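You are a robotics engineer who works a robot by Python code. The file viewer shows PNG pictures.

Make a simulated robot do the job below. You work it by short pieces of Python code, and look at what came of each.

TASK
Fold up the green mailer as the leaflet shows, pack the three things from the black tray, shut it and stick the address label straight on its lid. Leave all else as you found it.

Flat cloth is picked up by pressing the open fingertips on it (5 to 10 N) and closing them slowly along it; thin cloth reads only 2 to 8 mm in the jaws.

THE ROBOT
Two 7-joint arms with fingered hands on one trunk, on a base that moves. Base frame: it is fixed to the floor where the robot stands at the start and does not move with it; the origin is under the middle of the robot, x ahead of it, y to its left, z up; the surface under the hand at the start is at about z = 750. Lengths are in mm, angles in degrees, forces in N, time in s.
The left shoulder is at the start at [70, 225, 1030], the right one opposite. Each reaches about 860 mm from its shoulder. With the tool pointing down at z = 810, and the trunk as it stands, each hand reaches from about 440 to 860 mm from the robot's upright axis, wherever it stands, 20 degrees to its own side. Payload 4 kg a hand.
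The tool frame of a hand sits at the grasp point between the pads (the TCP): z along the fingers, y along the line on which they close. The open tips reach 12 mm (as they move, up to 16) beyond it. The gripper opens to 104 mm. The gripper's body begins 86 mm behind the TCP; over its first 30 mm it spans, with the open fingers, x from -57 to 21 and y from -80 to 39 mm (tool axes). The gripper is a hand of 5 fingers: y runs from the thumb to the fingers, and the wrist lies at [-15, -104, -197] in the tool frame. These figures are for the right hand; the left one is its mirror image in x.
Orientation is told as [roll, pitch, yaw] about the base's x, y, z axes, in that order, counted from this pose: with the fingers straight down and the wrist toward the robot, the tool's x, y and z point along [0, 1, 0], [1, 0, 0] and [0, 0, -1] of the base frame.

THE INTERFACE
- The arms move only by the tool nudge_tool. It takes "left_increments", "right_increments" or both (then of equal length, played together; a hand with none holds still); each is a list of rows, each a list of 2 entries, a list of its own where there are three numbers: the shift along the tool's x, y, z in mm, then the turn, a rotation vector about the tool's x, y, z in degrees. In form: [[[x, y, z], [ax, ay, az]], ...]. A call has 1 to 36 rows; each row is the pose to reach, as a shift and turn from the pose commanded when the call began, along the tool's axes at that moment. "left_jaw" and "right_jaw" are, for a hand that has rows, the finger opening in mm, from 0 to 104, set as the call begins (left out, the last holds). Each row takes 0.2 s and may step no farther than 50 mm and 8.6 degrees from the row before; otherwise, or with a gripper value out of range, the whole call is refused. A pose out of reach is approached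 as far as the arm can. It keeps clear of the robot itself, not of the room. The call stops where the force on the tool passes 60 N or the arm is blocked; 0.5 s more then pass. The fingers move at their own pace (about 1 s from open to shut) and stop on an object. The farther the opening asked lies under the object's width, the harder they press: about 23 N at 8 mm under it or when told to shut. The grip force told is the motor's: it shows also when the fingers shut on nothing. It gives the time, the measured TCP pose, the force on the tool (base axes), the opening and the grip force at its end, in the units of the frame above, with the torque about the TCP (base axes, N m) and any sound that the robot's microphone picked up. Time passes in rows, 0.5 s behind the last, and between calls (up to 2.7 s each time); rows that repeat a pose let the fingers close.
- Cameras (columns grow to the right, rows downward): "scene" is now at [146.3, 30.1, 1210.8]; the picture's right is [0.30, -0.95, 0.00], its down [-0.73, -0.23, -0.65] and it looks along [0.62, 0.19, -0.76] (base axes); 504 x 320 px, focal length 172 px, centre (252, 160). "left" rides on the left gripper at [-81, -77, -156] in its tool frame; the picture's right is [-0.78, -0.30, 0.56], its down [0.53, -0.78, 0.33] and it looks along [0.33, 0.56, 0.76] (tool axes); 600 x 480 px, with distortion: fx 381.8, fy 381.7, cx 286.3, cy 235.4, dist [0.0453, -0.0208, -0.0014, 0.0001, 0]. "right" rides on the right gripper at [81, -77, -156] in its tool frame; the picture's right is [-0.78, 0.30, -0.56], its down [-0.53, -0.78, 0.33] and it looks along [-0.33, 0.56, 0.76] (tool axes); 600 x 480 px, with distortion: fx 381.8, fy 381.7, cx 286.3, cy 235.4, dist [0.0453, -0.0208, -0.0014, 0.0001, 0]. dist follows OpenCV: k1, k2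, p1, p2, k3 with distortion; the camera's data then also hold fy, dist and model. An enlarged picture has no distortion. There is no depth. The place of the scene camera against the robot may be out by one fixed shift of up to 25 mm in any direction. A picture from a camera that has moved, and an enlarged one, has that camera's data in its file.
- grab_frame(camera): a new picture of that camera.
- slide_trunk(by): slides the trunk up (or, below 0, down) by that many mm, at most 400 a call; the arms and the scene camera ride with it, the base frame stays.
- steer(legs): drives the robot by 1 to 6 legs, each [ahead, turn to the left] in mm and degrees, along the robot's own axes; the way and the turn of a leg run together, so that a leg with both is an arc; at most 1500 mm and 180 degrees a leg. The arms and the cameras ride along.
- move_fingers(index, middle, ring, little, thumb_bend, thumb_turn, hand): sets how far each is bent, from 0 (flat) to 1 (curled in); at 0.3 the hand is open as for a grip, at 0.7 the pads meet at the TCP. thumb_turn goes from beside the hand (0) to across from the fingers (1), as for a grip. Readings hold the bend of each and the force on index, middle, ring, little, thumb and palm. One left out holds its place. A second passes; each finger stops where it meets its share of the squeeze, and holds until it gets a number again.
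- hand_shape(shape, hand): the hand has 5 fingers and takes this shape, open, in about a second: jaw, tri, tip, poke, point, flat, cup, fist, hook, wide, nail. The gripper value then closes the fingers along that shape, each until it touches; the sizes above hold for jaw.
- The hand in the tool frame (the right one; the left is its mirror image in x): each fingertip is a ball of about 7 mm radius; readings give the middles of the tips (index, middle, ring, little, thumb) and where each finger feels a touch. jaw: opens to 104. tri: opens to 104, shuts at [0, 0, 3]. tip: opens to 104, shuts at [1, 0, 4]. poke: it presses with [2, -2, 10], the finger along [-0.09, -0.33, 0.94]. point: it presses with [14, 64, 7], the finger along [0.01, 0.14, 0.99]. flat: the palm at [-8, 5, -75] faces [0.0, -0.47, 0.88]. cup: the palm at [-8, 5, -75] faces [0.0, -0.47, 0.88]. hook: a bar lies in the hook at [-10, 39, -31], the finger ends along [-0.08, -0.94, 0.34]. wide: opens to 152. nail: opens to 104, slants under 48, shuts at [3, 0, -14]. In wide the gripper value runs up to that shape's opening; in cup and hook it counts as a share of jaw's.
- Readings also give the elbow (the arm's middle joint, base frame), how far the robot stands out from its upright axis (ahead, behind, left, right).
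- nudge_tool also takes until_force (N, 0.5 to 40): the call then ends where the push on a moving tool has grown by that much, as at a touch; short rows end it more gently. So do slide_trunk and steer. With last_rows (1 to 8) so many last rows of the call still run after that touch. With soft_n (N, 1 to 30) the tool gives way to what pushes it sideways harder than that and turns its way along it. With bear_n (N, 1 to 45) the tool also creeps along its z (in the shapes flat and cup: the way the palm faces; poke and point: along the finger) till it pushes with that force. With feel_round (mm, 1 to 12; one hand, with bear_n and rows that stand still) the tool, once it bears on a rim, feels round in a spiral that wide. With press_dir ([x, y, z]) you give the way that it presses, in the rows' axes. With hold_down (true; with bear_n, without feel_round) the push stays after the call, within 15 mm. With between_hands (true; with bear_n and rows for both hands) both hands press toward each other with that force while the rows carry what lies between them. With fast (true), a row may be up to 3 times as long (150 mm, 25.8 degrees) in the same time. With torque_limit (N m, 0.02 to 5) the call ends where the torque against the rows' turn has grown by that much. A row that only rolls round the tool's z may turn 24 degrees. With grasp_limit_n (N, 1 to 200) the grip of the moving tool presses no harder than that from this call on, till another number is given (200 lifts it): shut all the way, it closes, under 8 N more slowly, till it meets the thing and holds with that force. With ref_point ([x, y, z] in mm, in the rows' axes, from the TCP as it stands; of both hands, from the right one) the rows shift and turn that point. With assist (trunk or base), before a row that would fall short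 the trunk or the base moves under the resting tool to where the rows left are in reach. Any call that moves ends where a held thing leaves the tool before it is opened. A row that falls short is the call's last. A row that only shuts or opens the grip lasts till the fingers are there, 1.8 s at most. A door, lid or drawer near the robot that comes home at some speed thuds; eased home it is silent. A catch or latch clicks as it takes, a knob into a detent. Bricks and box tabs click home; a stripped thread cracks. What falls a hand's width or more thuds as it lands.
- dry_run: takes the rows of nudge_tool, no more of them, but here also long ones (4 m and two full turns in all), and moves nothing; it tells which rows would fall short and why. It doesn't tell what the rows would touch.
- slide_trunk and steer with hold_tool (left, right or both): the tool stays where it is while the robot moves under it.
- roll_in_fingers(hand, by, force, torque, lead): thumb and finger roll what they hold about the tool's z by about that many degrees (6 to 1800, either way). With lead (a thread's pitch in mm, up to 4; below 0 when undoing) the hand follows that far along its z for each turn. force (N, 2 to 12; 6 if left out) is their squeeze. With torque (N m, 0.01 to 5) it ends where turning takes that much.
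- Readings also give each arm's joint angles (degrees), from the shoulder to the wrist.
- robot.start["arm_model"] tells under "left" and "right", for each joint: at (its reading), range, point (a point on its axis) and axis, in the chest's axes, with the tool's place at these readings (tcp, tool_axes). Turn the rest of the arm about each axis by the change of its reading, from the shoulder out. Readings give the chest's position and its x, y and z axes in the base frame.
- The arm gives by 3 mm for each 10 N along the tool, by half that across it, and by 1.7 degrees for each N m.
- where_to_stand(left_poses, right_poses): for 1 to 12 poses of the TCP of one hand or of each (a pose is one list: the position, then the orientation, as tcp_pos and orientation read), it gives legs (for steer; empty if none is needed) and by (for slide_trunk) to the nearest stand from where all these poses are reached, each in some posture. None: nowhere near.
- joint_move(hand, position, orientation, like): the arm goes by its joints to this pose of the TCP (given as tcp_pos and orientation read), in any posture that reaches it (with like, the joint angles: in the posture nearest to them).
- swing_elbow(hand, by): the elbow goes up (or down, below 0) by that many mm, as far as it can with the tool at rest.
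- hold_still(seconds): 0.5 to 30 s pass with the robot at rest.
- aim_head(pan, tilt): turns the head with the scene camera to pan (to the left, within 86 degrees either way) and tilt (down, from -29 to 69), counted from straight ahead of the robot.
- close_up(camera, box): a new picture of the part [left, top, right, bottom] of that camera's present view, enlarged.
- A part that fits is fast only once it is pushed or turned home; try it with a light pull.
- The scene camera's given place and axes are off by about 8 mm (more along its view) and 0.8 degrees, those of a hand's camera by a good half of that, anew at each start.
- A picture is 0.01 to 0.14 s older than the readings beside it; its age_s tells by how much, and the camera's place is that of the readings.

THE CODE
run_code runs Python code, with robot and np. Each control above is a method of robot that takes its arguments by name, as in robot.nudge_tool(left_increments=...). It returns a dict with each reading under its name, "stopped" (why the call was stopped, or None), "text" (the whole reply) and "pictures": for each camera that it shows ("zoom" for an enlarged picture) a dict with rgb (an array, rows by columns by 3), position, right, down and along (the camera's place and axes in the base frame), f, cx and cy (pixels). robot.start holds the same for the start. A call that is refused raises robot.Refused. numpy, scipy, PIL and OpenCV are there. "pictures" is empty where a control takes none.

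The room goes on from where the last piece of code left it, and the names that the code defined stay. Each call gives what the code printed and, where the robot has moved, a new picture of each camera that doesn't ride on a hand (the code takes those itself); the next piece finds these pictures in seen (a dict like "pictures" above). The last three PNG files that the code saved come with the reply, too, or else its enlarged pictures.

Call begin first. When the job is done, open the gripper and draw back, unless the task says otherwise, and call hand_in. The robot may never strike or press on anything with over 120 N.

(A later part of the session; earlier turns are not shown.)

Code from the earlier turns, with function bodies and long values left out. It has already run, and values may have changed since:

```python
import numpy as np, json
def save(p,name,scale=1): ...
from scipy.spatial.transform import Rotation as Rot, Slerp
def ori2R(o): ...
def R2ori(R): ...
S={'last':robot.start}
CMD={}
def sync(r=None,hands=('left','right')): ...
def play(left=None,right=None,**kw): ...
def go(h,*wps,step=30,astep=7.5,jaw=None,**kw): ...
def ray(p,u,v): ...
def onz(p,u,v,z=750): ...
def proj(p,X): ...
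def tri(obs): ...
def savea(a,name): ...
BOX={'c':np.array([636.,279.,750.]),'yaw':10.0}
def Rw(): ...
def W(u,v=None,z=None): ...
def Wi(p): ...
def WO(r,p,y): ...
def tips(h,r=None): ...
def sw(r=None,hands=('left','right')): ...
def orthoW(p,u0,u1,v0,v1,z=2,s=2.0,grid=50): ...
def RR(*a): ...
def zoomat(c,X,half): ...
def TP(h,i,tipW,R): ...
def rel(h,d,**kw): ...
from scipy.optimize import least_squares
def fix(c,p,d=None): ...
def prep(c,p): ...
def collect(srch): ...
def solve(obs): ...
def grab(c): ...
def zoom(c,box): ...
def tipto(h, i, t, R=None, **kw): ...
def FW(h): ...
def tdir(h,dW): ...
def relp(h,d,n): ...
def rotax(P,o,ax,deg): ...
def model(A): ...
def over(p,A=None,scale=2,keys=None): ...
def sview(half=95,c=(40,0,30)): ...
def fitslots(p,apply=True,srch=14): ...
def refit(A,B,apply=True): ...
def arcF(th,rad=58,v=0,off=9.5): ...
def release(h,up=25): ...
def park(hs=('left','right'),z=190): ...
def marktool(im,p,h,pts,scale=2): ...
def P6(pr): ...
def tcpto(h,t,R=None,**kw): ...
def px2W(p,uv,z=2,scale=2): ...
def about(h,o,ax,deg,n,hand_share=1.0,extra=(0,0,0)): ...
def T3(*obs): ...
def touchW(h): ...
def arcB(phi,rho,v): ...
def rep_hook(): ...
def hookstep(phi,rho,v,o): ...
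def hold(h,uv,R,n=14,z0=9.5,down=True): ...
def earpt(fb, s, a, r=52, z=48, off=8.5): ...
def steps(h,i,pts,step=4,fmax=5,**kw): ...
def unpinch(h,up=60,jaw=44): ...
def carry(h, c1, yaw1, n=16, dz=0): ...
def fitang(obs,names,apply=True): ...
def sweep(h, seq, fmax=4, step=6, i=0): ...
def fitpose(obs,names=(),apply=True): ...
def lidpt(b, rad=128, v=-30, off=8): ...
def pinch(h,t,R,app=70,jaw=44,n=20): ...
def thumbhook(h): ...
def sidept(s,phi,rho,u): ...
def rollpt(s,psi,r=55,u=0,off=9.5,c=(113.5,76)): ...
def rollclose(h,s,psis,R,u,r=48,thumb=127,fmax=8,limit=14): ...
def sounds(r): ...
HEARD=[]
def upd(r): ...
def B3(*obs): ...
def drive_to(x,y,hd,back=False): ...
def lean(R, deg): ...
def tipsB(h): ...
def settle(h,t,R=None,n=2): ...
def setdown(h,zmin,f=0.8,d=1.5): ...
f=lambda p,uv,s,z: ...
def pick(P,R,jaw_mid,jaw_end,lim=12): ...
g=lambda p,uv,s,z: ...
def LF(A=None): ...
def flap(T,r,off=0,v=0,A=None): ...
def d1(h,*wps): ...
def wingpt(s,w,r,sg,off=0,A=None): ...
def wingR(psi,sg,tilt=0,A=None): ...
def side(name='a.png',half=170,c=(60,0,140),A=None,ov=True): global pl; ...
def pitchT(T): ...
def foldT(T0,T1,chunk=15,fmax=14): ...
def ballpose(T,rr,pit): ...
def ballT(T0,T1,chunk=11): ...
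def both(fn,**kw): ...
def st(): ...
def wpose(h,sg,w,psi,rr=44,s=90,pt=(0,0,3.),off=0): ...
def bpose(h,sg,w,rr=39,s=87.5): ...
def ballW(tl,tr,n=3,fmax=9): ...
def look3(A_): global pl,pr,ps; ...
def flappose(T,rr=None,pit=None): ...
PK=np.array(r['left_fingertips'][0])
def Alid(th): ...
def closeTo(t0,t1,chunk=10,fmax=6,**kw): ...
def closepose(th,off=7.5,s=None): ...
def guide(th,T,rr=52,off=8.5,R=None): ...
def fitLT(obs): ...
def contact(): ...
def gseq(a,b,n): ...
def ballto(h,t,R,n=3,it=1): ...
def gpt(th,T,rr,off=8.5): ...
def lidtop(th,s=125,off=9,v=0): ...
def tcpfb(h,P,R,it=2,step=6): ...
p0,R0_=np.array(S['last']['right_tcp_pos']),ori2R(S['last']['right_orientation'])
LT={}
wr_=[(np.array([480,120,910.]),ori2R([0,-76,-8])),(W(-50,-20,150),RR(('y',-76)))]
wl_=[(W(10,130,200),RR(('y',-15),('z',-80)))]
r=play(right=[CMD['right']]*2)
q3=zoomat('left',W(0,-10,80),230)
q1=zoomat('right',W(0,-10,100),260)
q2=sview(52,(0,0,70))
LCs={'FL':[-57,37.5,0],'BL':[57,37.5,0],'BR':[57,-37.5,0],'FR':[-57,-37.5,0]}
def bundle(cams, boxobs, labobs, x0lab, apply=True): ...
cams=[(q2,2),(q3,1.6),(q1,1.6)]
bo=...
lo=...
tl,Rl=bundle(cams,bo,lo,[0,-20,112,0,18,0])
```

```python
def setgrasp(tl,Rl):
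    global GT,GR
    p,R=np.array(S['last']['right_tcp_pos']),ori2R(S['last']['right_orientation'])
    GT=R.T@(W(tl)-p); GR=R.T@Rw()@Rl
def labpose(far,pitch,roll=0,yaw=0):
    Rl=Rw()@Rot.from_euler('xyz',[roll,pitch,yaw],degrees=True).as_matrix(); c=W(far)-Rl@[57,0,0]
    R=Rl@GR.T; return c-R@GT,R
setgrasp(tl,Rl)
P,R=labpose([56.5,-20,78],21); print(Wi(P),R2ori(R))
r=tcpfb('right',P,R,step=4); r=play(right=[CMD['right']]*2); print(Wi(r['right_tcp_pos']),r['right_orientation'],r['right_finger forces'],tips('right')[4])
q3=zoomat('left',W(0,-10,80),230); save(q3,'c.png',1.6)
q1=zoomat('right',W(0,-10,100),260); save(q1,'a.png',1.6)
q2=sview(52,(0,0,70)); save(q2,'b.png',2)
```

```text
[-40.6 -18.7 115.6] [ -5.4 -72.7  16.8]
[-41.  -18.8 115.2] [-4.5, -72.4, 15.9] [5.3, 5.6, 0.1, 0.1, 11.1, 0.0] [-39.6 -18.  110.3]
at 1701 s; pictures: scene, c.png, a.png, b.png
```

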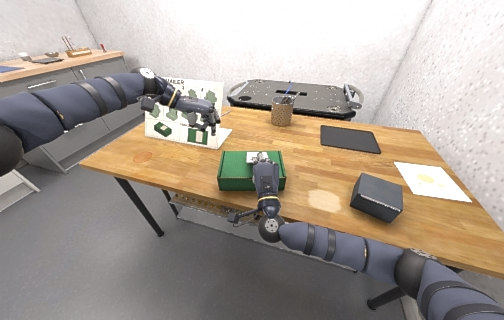

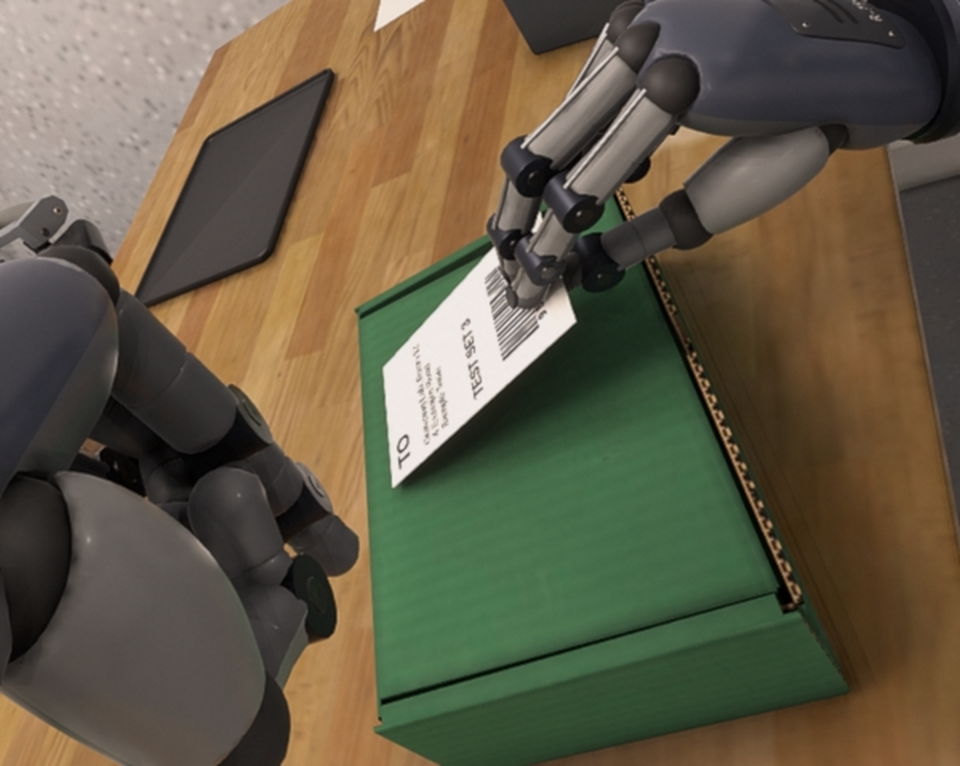

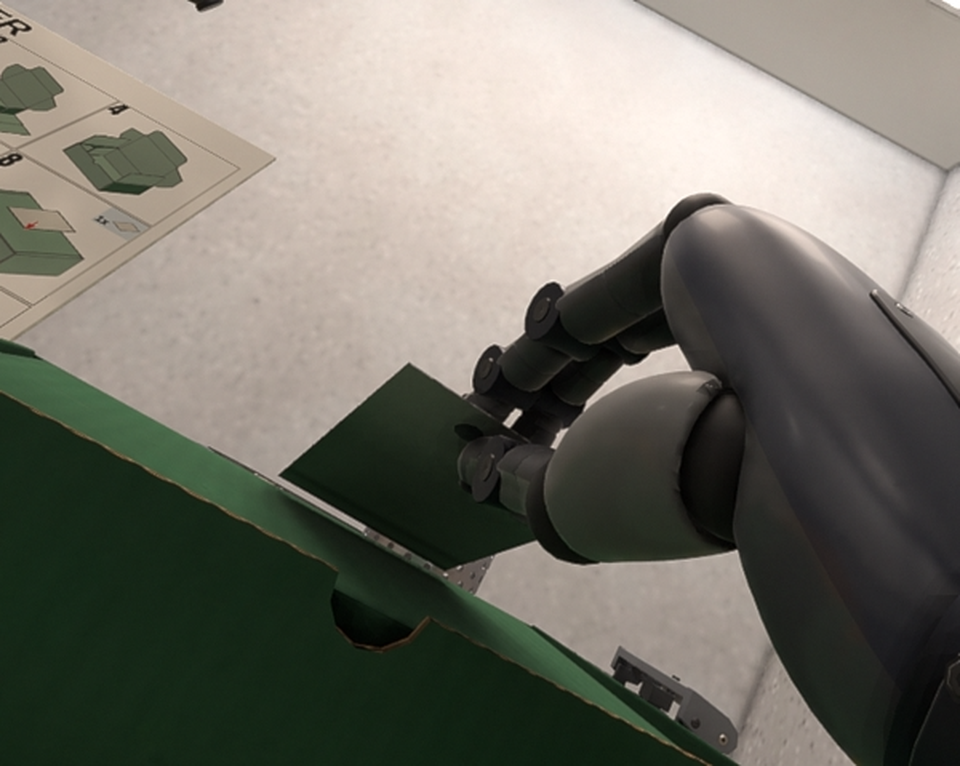

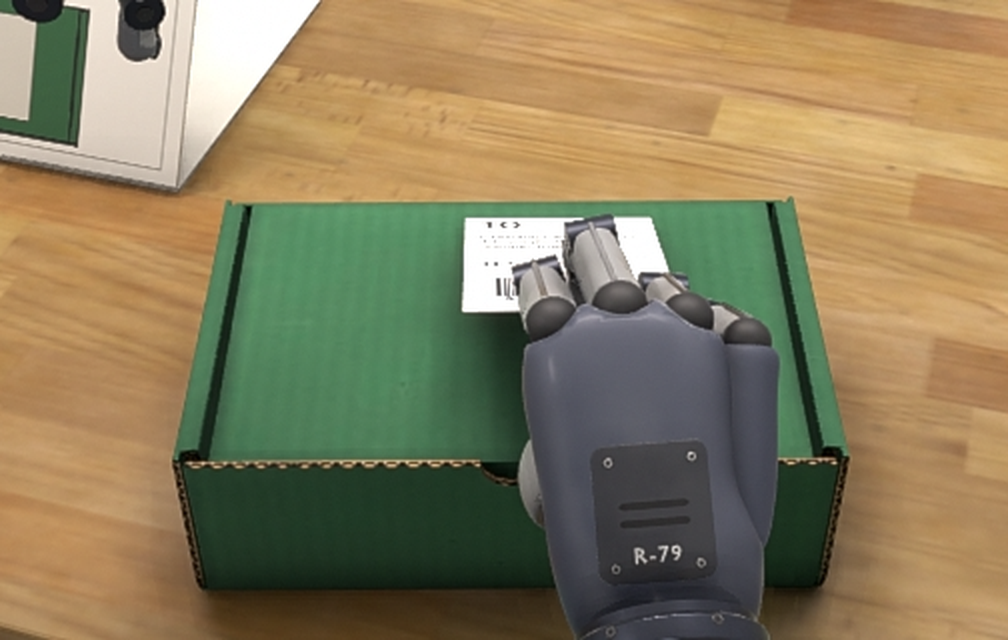

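```python
cams=[(q2,2),(q3,1.6),(q1,1.6)]
bo=[(0,(1,1,1),(226,201)),(0,(1,-1,1),(793,198)),(0,(-1,1,1),(172,456)),(0,(-1,-1,1),(849,452)),(0,(-1,1,0),(200,588)),(0,(-1,-1,0),(823,584)),
    (1,(1,1,1),(375,731)),(1,(-1,1,1),(802,611)),(1,(-1,1,0),(849,691)),(1,(1,-1,1),(356,310))]
lo=[(0,'BL',(465,218)),(0,'BR',(651,217)),(0,'FL',(462,312)),(1,'BL',(393,487)),(1,'BR',(383,365)),(1,'FL',(577,321)),(2,'FL',(409,362)),(2,'BL',(279,475)),(2,'BR',(444,570))]
tl,Rl=bundle(cams,bo,lo,[3,-20,98,0,21,0])
RPl=RR(('y',-19),('z',-80))
d1('left',TP('left',PK,[58,-20,130],RPl),TP('left',PK,[55,-20,82],RPl),TP('left',PK,[-45,-20,80],RPl))
```

```text
box d [ 0.2 -0.3  0. ] dims [ 74.2 119.4  73.4] label [  2.9 -20.2  98.3   0.1  21.6   0. ] rms 0.62
[-0.8 -0.6 -0.2 -0.6  0.4  0.3  0.4  0.2  0.5  0.7 -0.6  0.5  0.3 -0.2 -1.2  0.9  0.9 -0.5 -0.7 -1.   1.9 -0.3 -1.4 -0.  -0.4  0.1 -0.2 -0.9  0.2
  1.5  0.2 -0.3  0.  -0.1 -0.5  0.5  0.5 -0.4]
{'FL': array([-50.1,  17.2, 119.3]), 'BL': array([55.9, 17.3, 77.4]), 'BR': array([ 55.9, -57.7,  77.3]), 'FR': array([-50.1, -57.8, 119.2])}
left every row is in reach
at 1701 s; pictures: scene
```

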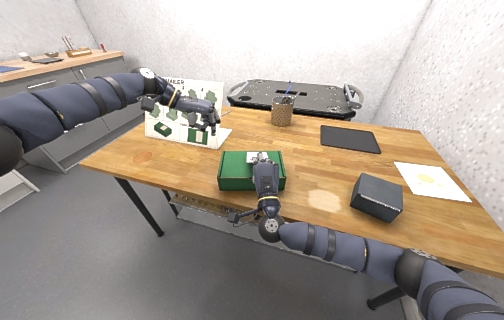

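```python
setgrasp(tl,Rl)
p,R=CMD['right']; r=play(right=[(p+Rw()@np.array([1.0,0,-6.0])*i/6,R) for i in range(1,7)]+[(p+Rw()@np.array([1.0,0,-6.0]),R)]*2); print(Wi(r['right_tcp_pos']),r['right_mean force'],r['right_finger forces'])
r=go('left',TP('left',PK,[56,20,150],RPl),TP('left',PK,[54,-20,105],RPl),step=15,astep=5)
r=ballto('left',[52.5,-20,92],RPl,n=3,it=2); print(tips('left')[0],tips('right'))
q3=zoomat('left',W(20,-20,80),200); save(q3,'c.png',1.6)
q1=zoomat('right',W(30,-20,85),150); save(q1,'a.png',1.6)
q2=sview(52,(0,0,70)); save(q2,'b.png',2)
```

```text
[-40.2 -18.9 108.7] [0.2, 0.05, 0.34] [5.0, 5.9, 0.0, 0.0, 11.0, 0.1]
[ 51.6 -19.3  92.5] [[ -34.6   -9.1  113.7]
 [ -34.9  -26.2  112.9]
 [-102.1  -47.8  125.3]
 [-106.4  -59.7  126.9]
 [ -38.7  -18.2  103.9]]
at 1708 s; pictures: scene, c.png, a.png, b.png
```

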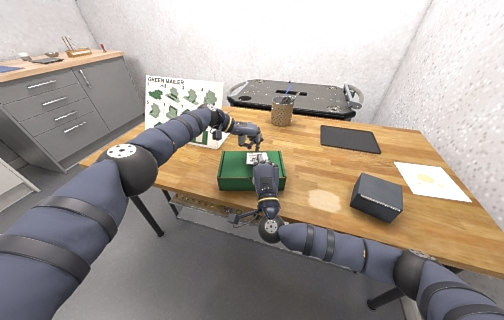

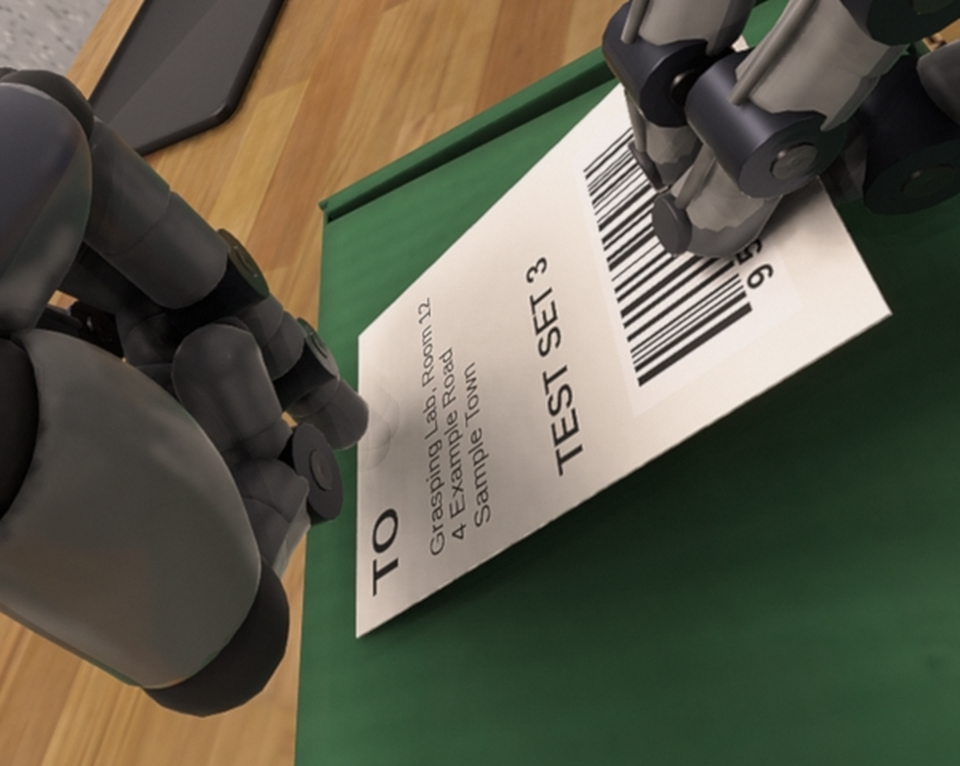

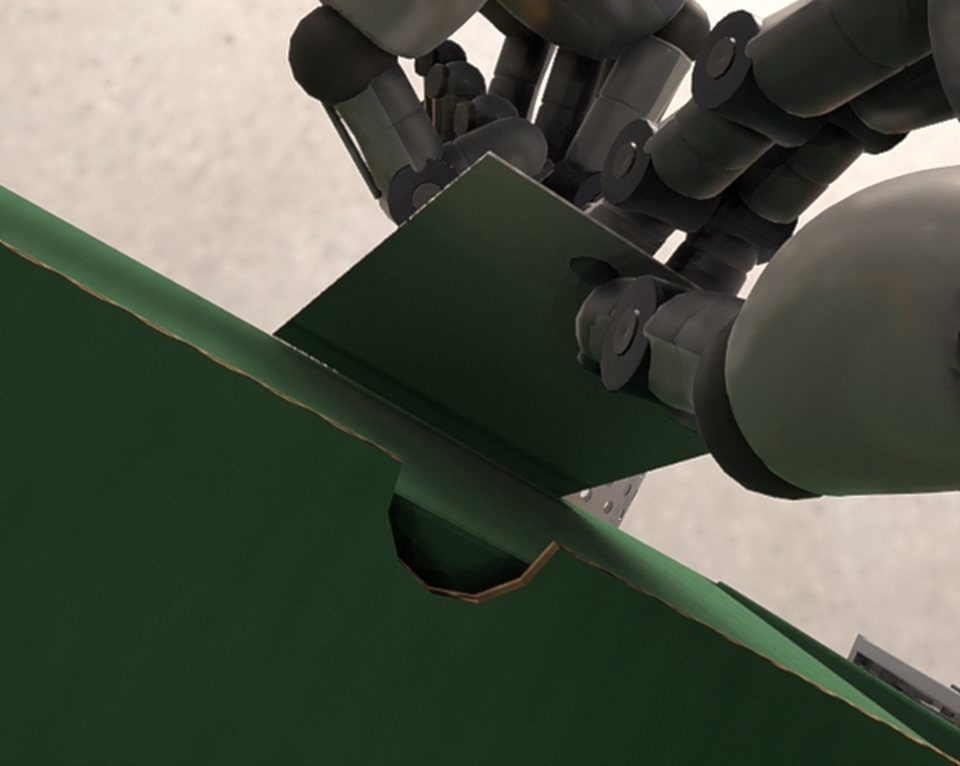

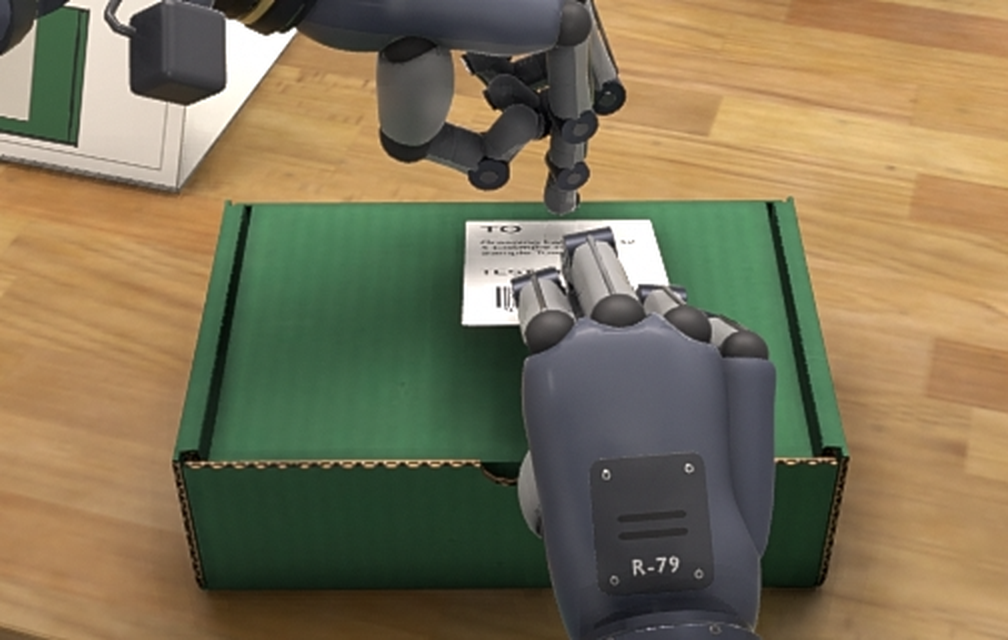

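```python
a,b=f(q3,(357,637),1.6,73),f(q3,(359,336),1.6,73); print(a,b,f(q3,(325,222),1.6,73.4),f(q3,(296,760),1.6,73.4))
ue=(a[0]+b[0])/2; ve=(a[1]+b[1])/2
r=ballto('left',[ue-5,ve,86],RPl,n=2,it=2); print(tips('left')[0],r['left_finger forces'])
for k in range(9):
    r=play(left=relp('left',[0,0,-1.0],1)*2); print(tips('left')[0],r['left_finger forces'][0],FW('right'))
    if r['left_finger forces'][0]>1.2: break
r=play(left=[CMD['left']]*4,bear_n=2.5,press_dir=tdir('left',[0,0,-1]),hold_down=True); print(tips('left')[0],r['left_finger forces'][0],r['left_mean force'])
r=upd(robot.move_fingers(index=0.5,middle=0.5,hand='right')); print(r['right_finger forces'],tips('right'),tips('left')[0],r['left_finger forces'][0])
q3=zoomat('left',W(10,-20,80),200); save(q3,'c.png',1.6)
q1=zoomat('right',W(30,-20,85),150); save(q1,'a.png',1.6)
q2=sview(52,(0,0,70)); save(q2,'b.png',2)
```

```text
[56.4 18.9 73. ] [ 56.5 -55.7  73. ] [  68.8 -104.5   73.4] [69.8 38.5 73.4]
[ 51.  -18.1  85.9] [0.1, 0.0, 0.1, 0.0, 0.1, 0.0]
[ 52.  -19.2  85.3] 0.0 [0.  0.8 0.7]
[ 52.4 -19.5  83.8] 0.5 [ 0.2 -0.   0.3]
[ 52.6 -19.6  83.4] 2.6 [-1.1 -0.4 -0.2]
[ 49.  -15.4  84.8] 3.3 [1.74, -0.91, 3.04]
[0.1, 0.0, 0.1, 0.1, 0.3, 0.0] [[ -30.7   -8.   124.6]
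 [ -29.4  -23.9  125.3]
 [-101.   -48.3  125.8]
 [-105.2  -60.2  127.5]
 [ -38.2  -19.4  103.9]] [ 49.3 -13.9  84.9] 3.1
at 1714 s; pictures: scene, c.png, a.png, b.png
```

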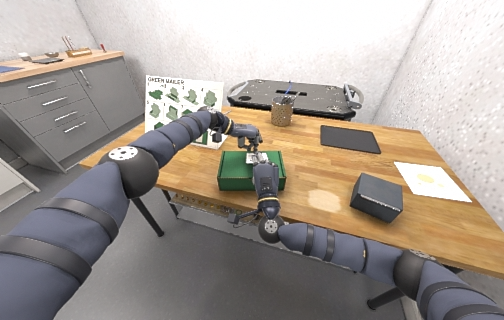

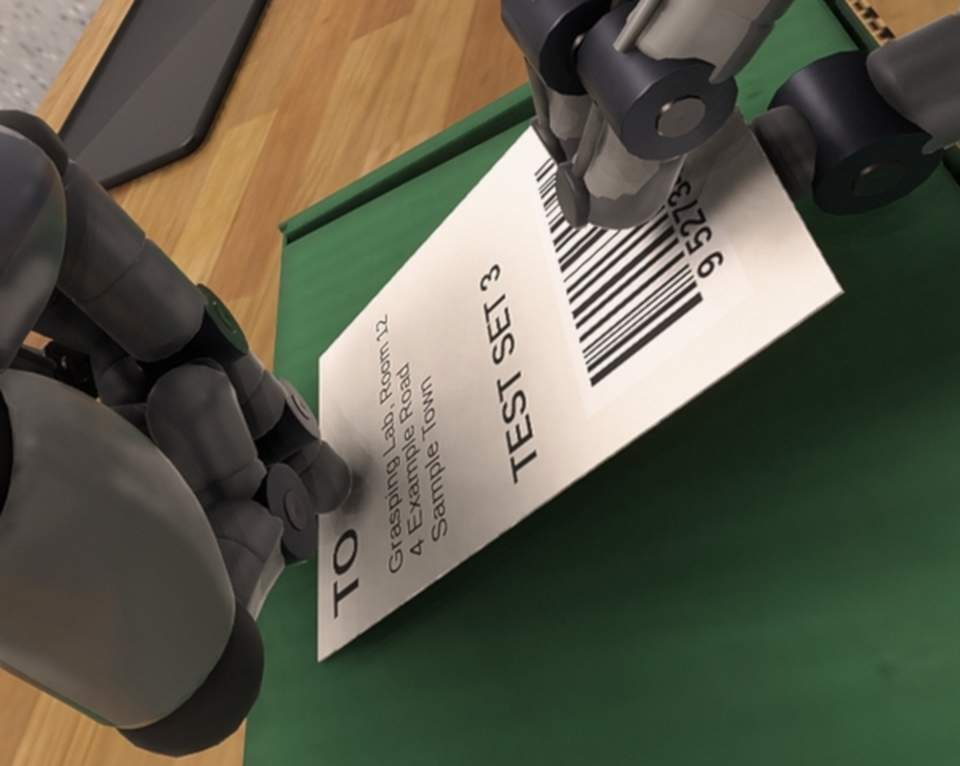

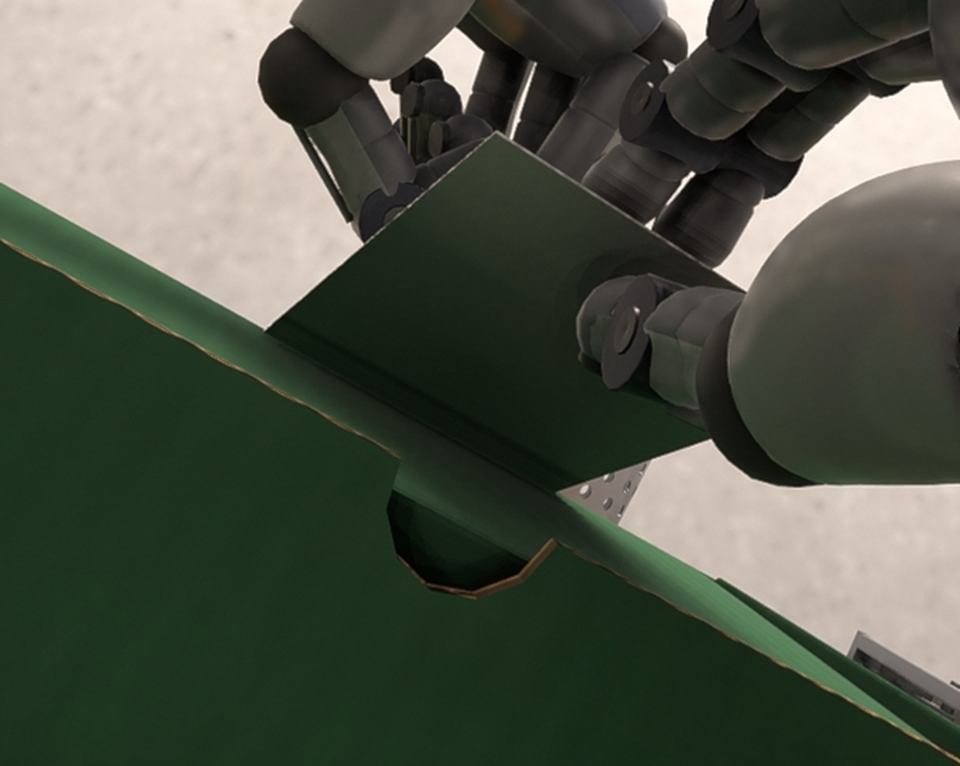

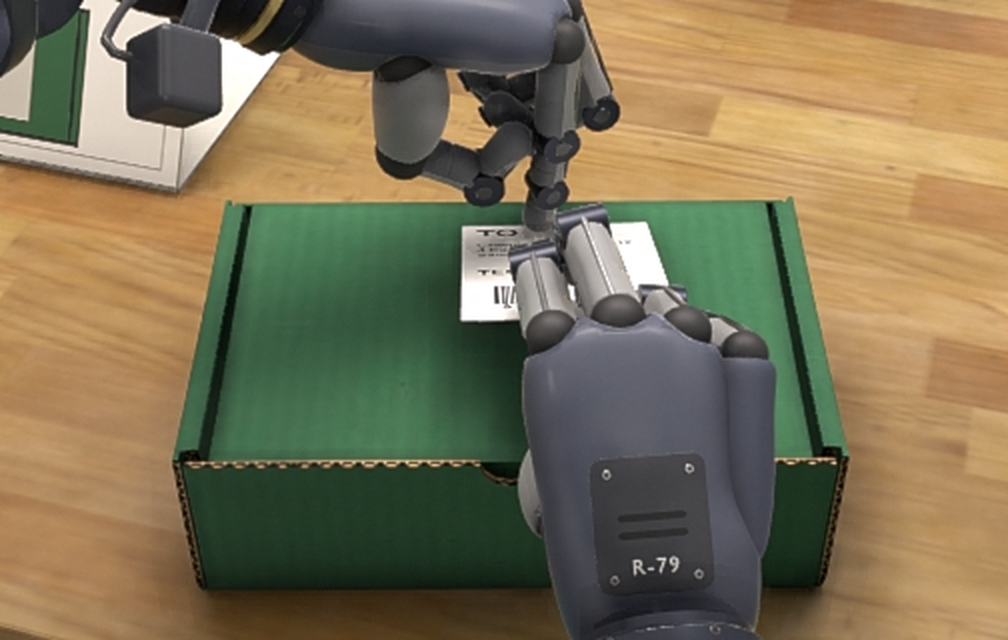

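```python
p,R=CMD['right']; t0=tips('right')[4]
wp=[(p+Rw()@np.array([u-t0[0],0,z-t0[2]]),R) for u,z in ((-40,99),(-46,95.5),(-56,91),(-70,87),(-80,88))]
r=go('right',*wp,step=2.5); print(tips('right')[4],r['right_finger forces'],tips('left')[0],r['left_finger forces'][0],FW('left'))
r=rel('right',[-35,0,25],step=8)
q3=zoomat('left',W(0,-20,75),220); save(q3,'c.png',1.6)
q1=zoomat('right',W(0,-20,75),150); save(q1,'a.png',1.6)
q2=sview(52,(0,0,70)); save(q2,'b.png',2)
```

```text
[-79.7 -18.1  87.2] [0.0, 0.0, 0.1, 0.0, 0.0, 0.1] [ 51.4 -17.2  81.2] 1.5 [-0.2  0.3  2.1]
at 1720 s; pictures: scene, c.png, a.png, b.png
```

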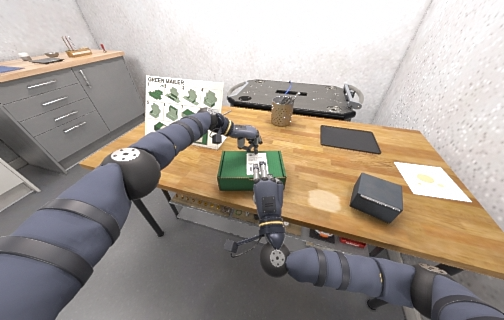

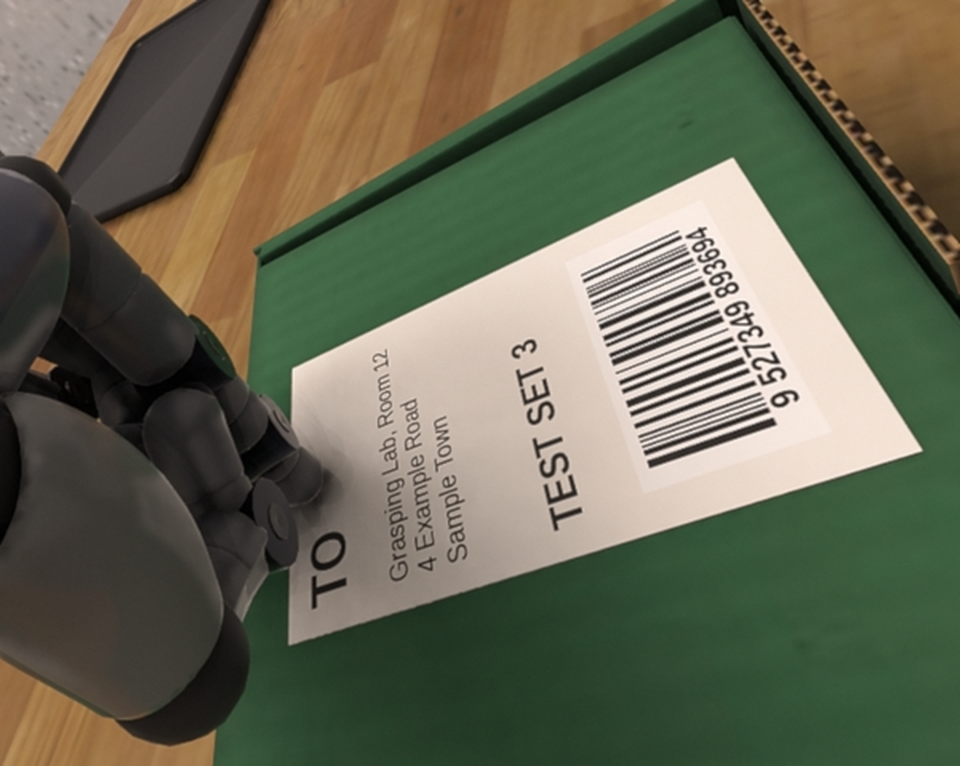

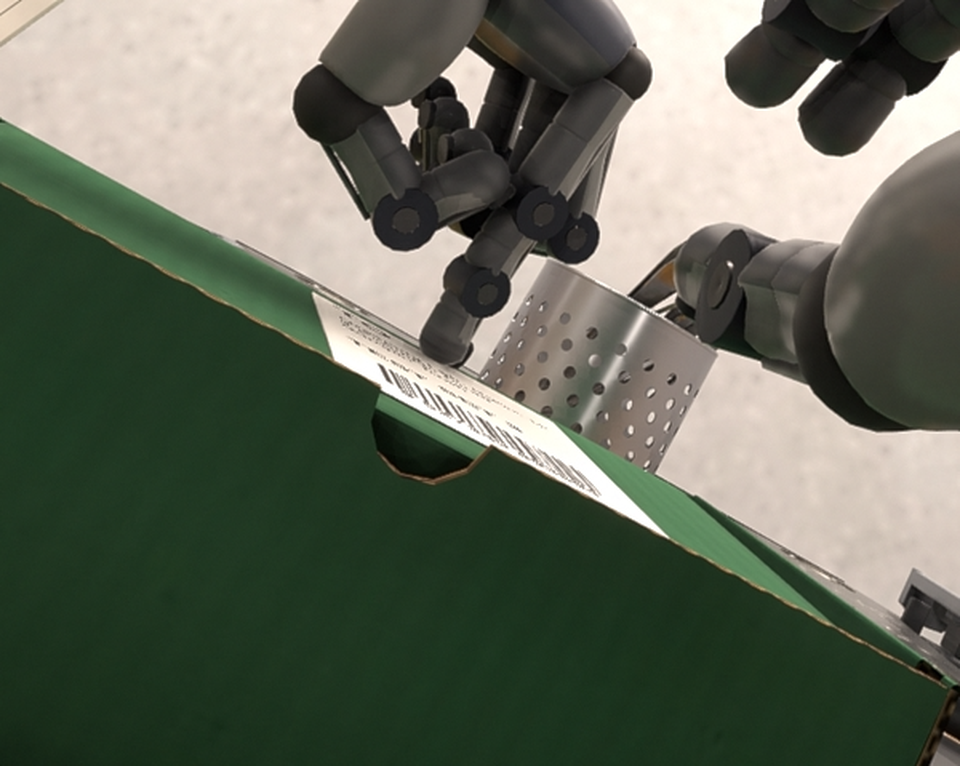

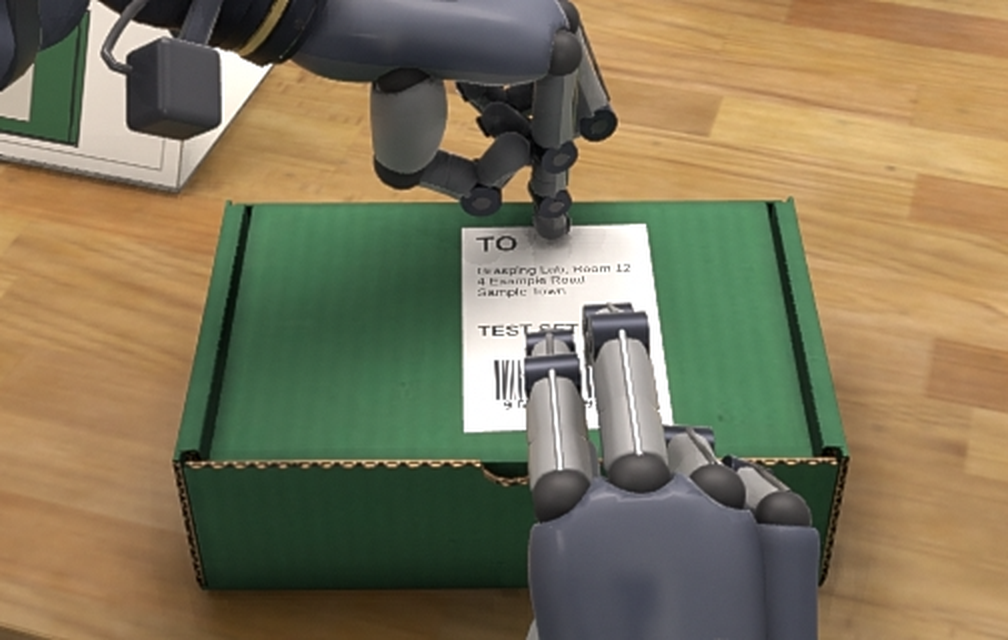

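```python
def onlid(p,uv,s,sl=2.2):
    z=72
    for i in range(4):
        X=Wi(onz(p,(uv[0]+.5)/s-.5,(uv[1]+.5)/s-.5,750+z)); z=73.6-(74-X[0])*np.tan(np.radians(sl))
    return np.round(X,1)
hd=lambda a,b: round(float(np.degrees(np.arctan2(b[1]-a[1],b[0]-a[0]))),1)
L_={k:onlid(q3,uv,1.6) for k,uv in dict(BL=(288,645),BR=(293,369),FR=(733,157),FL=(923,451)).items()}; print(L_)
E_={k:onlid(q3,uv,1.6) for k,uv in dict(br=(259,267),fr=(735,16),f2=(960,315),b2=(214,765)).items()}; print(E_)
print('long',hd(L_['FL'],L_['BL']),hd(L_['FR'],L_['BR']),'lid side',hd(E_['fr'],E_['br']))
print('short',hd(L_['BR'],L_['BL']),hd(L_['FR'],L_['FL']),'lid back/front',hd(E_['br'],E_['b2']),hd(E_['fr'],E_['f2']))
L2={k:onlid(q2,uv,2) for k,uv in dict(BL=(461,228),BR=(647,224),FL=(464,432)).items()}; print(L2,hd(L2['FL'],L2['BL']),hd(L2['BR'],L2['BL']), hd(onlid(q2,(768,203),2),onlid(q2,(252,206),2)))
```

```text
{'BL': array([52.9, 21.1, 72.8]), 'BR': array([ 53.9, -54. ,  72.8]), 'FR': array([-58.7, -57.6,  68.5]), 'FL': array([-60. ,  18.5,  68.5])}
{'br': array([  68.5, -104.2,   73.4]), 'fr': array([ -74.3, -103.8,   67.9]), 'f2': array([-73.9,  -1.7,  67.9]), 'b2': array([69.8, 41. , 73.4])}
long 1.3 1.8 lid side -0.2
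short 90.8 91.0 lid back/front 89.5 89.8
{'BL': array([58.1, 19. , 73. ]), 'BR': array([ 59.8, -58. ,  73.1]), 'FL': array([-55.5,  16.7,  68.6])} 1.2 91.3 89.9
at 1720 s; pictures: none, as the robot has not moved
```

```python
sync()
r=rel('left',[0,0,6],step=2); r=rel('left',[0,0,12])
wr_=[(W(-120,-90,170),RR(('y',-55),('z',20))),(W(-40,-230,200),RR(('y',-20),('z',55)))]
if d1('right',*wr_): r=go('right',*wr_,step=20,astep=6); print(r['right_elbow'])
RP2=RR(('y',-30),('z',-72))
def lidz(u): return 73.6-(74-u)*np.tan(np.radians(2.2))
def press(u,v,N=9,hold=4):
    r=go('left',TP('left',0,[u,v,lidz(u)+20],RP2),step=15,astep=5)
    r=ballto('left',[u,v,lidz(u)+11],RP2,n=2)
    r=play(left=[CMD['left']]*hold*2,bear_n=N,press_dir=tdir('left',[0,0,-1])); sync(hands=('left',))
    print((u,v),tips('left')[0],FW('left'),r['left_finger forces'],r['stopped'])
    r=rel('left',[0,0,8],step=3); r=rel('left',[0,0,8])
press(-2,-19,N=9,hold=5)
q3=zoomat('left',W(0,-20,75),220); save(q3,'c.png',1.6)
q1=zoomat('right',W(0,-20,75),150); save(q1,'a.png',1.6)
q2=sview(52,(0,0,70)); save(q2,'b.png',2); print(HEARD[-3:])
```

```text
right every row is in reach
[292.0, -174.4, 1033.7]
(-2, -19) [ -1.5 -19.1  77.4] [-0.1  1.7  9. ] [9.0, 0.1, 0.0, 0.0, 0.0, 0.0] None
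[(951.0, 'heard: click, click'), (953.5, 'heard: click, click, click, click'), (1375.6, 'right hand out of reach, approached as far as the arm can: row 5 (row 5: joint 4 at its end (1 is at the shoulder); short by 4.0 mm and 1.0 degrees)')]
at 1732 s; pictures: scene, c.png, a.png, b.png
```

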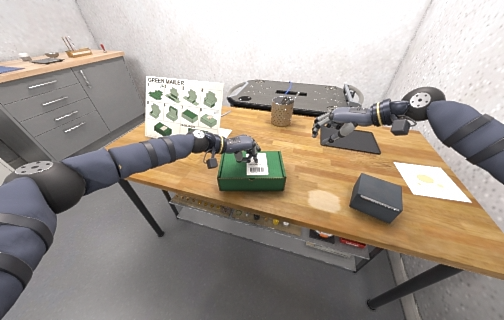

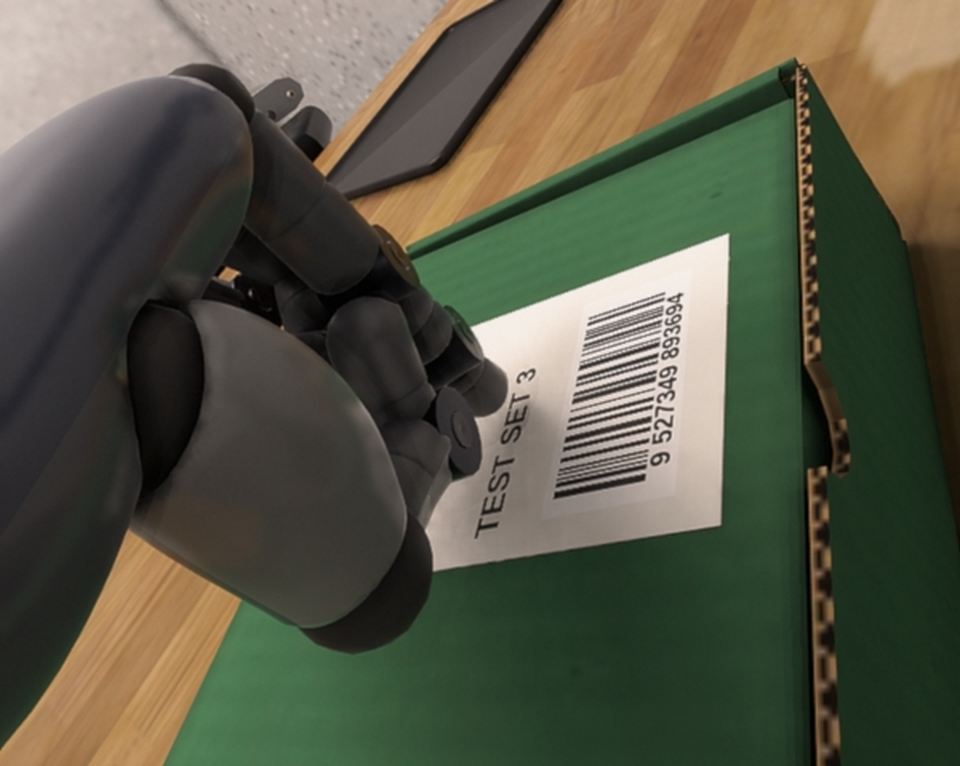

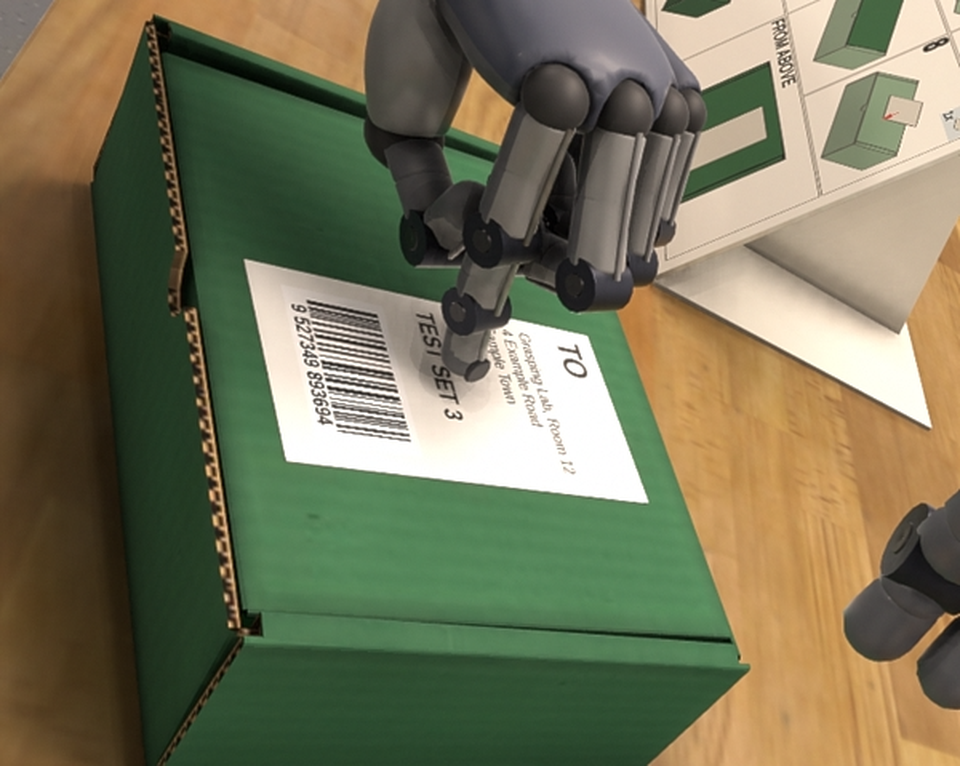

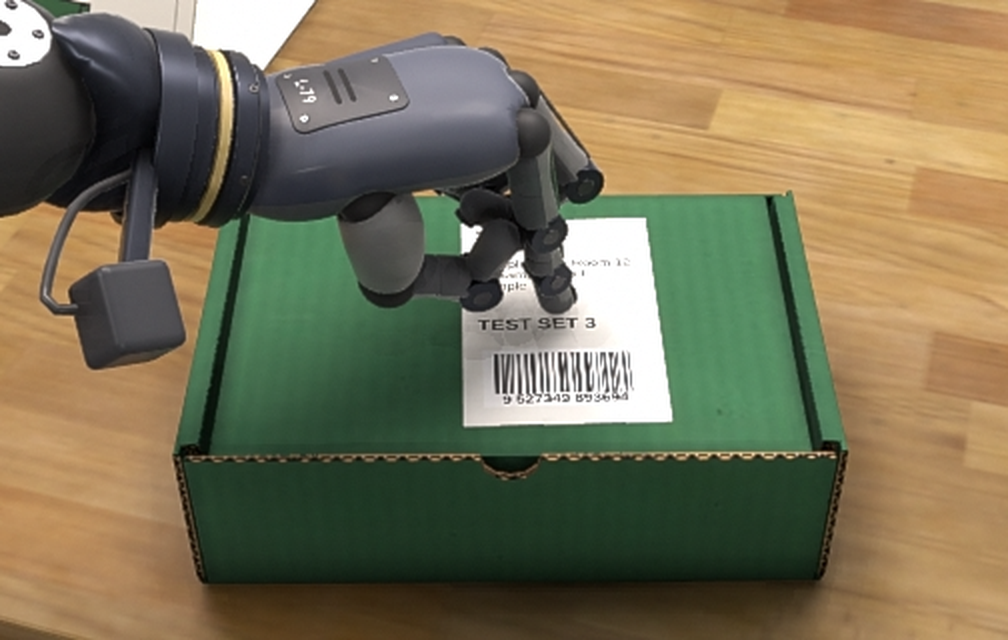

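```python
for i,u in enumerate((46,22,-2,-26,-50)):
    vs=(10,-18,-47) if i%2==0 else (-47,-18,10)
    for v in vs:
        if (u,v)==(-2,-18): continue
        press(u,v+u*0.025,N=9,hold=4)
q1=zoomat('right',W(0,-20,75),150); save(q1,'a.png',1.6)
q2=sview(52,(0,0,70)); save(q2,'b.png',2); print(HEARD[-2:])
```

```text
(46, 11.15) [46.  11.3 79.6] [-0.1 -0.7  7.8] [8.7, 0.1, 0.0, 0.1, 0.0, 0.0] None
NOTE left off by 8.5
NOTE left off by 8.0
(46, -16.85) [ 49.  -18.4  78.3] [-1.4  4.   9.5] [8.8, 0.1, 0.0, 0.0, 0.1, 0.0] None
(46, -45.85) [ 45.8 -47.2  78.4] [ 1.5 -1.7  8.4] [8.5, 0.0, 0.0, 0.1, 0.1, 0.0] None
NOTE left off by 8.4
NOTE left off by 8.4
(22, -46.45) [ 21.2 -45.6  78.3] [0.4 1.3 9.4] [9.1, 0.0, 0.0, 0.0, 0.0, 0.0] None
(22, -17.45) [ 24.7 -20.1  77.3] [0.5 1.6 9.2] [9.3, 0.1, 0.0, 0.0, 0.0, 0.1] None
NOTE left off by 8.7
(22, 10.55) [21.2  9.8 77.2] [-1.8  2.5  9.4] [9.8, 0.0, 0.0, 0.1, 0.0, 0.1] None
(-2, 9.95) [-0.4  7.5 76.6] [-2.6  3.9  8.8] [9.2, 0.0, 0.1, 0.0, 0.0, 0.0] None
(-2, -47.05) [  0.5 -49.7  77.1] [-1.9  2.7 10.4] [10.3, 0.1, 0.1, 0.0, 0.0, 0.1] None
NOTE left off by 8.3
(-26, -47.65) [-24.2 -47.6  76.4] [-0.3  0.5  9.4] [9.2, 0.0, 0.0, 0.0, 0.1, 0.1] None
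(-26, -18.65) [-26.  -18.9  76. ] [-1.  -0.5  9. ] [8.8, 0.0, 0.0, 0.0, 0.1, 0.0] None
(-26, 9.35) [-23.4   5.8  76. ] [-1.4  2.1  8.8] [8.5, 0.0, 0.0, 0.0, 0.1, 0.0] None
(-50, 8.75) [-48.5  10.2  74.8] [ 0.3 -0.   8.8] [8.2, 0.0, 0.1, 0.1, 0.1, 0.0] None
NOTE left off by 8.3
(-50, -19.25) [-50.2 -20.6  74.4] [-4.1  2.9 10.1] [9.9, 0.0, 0.0, 0.0, 0.0, 0.0] None
(-50, -48.25) [-49.  -49.4  75.8] [-0.4 -0.3 10. ] [9.1, 0.0, 0.0, 0.0, 0.0, 0.1] None
[(953.5, 'heard: click, click, click, click'), (1375.6, 'right hand out of reach, approached as far as the arm can: row 5 (row 5: joint 4 at its end (1 is at the shoulder); short by 4.0 mm and 1.0 degrees)')]
at 1806 s; pictures: scene, a.png, b.png
```

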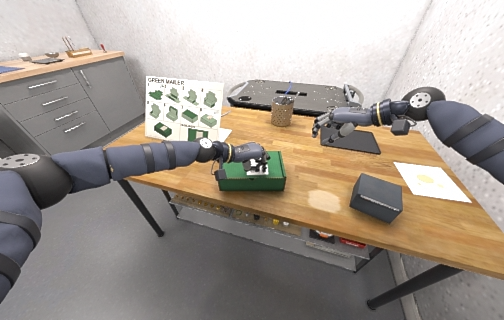

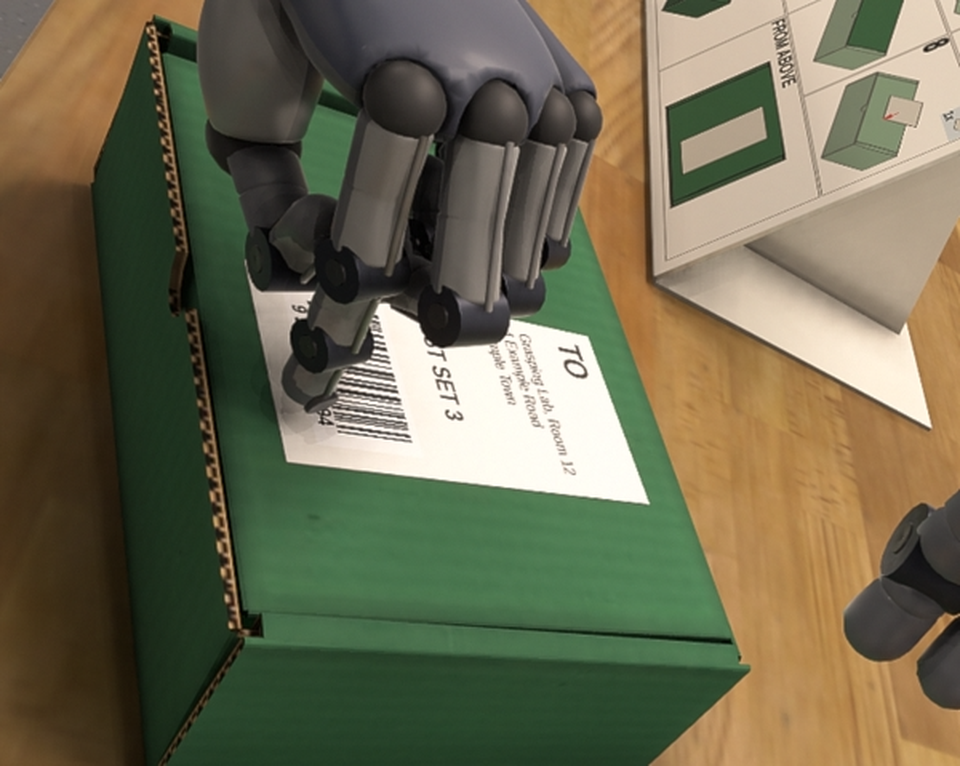

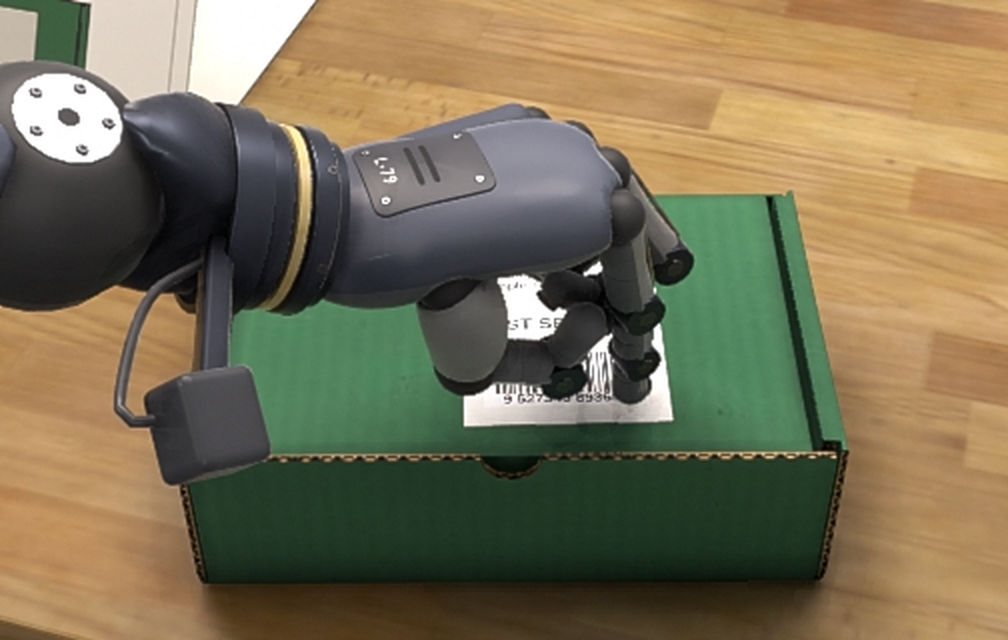

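```python
qa=zoomat('right',W(0,-20,75),150)
u,v=-48,-25
r=go('left',TP('left',0,[u,v,lidz(u)+18],RP2),step=10)
r=ballto('left',[u,v,lidz(u)+10],RP2,n=2)
r=play(left=[CMD['left']]*6,bear_n=2,press_dir=tdir('left',[0,0,-1])); sync(hands=('left',)); print(tips('left')[0],r['left_mean force'],r['left_finger forces'][0])
for k in range(3):
    q=relp('left',[0,3,0],3); r=play(left=q+[q[-1]]*2,bear_n=2,press_dir=tdir('left',[0,0,-1])); sync(hands=('left',)); print(tips('left')[0],r['left_mean force'],r['left_finger forces'][0])
r=rel('left',[0,0,8],step=3); r=rel('left',[0,0,25])
wl_=[(W(-30,130,170),RR(('y',-25),('z',-65))),(W(-70,260,200),RR(('y',-15),('z',-45)))]
if d1('left',*wl_): r=go('left',*wl_,step=20,astep=6)
qb=zoomat('right',W(0,-20,75),150); save(qb,'a.png',1.6)
q2=sview(52,(0,0,70)); save(q2,'b.png',2)
q3=zoomat('left',W(0,0,60),170); save(q3,'c.png',1.6)
```

```text
[-48.5 -25.   76.4] [0.06, 0.05, 2.26] 1.8
[-48.  -21.7  75.4] [-0.01, -0.36, 1.68] 1.6
[-47.8 -18.5  75.6] [0.21, -0.4, 2.08] 1.7
[-46.8 -16.7  76.1] [-0.54, -0.28, 2.39] 2.1
left every row is in reach
at 1818 s; pictures: scene, a.png, b.png, c.png
```

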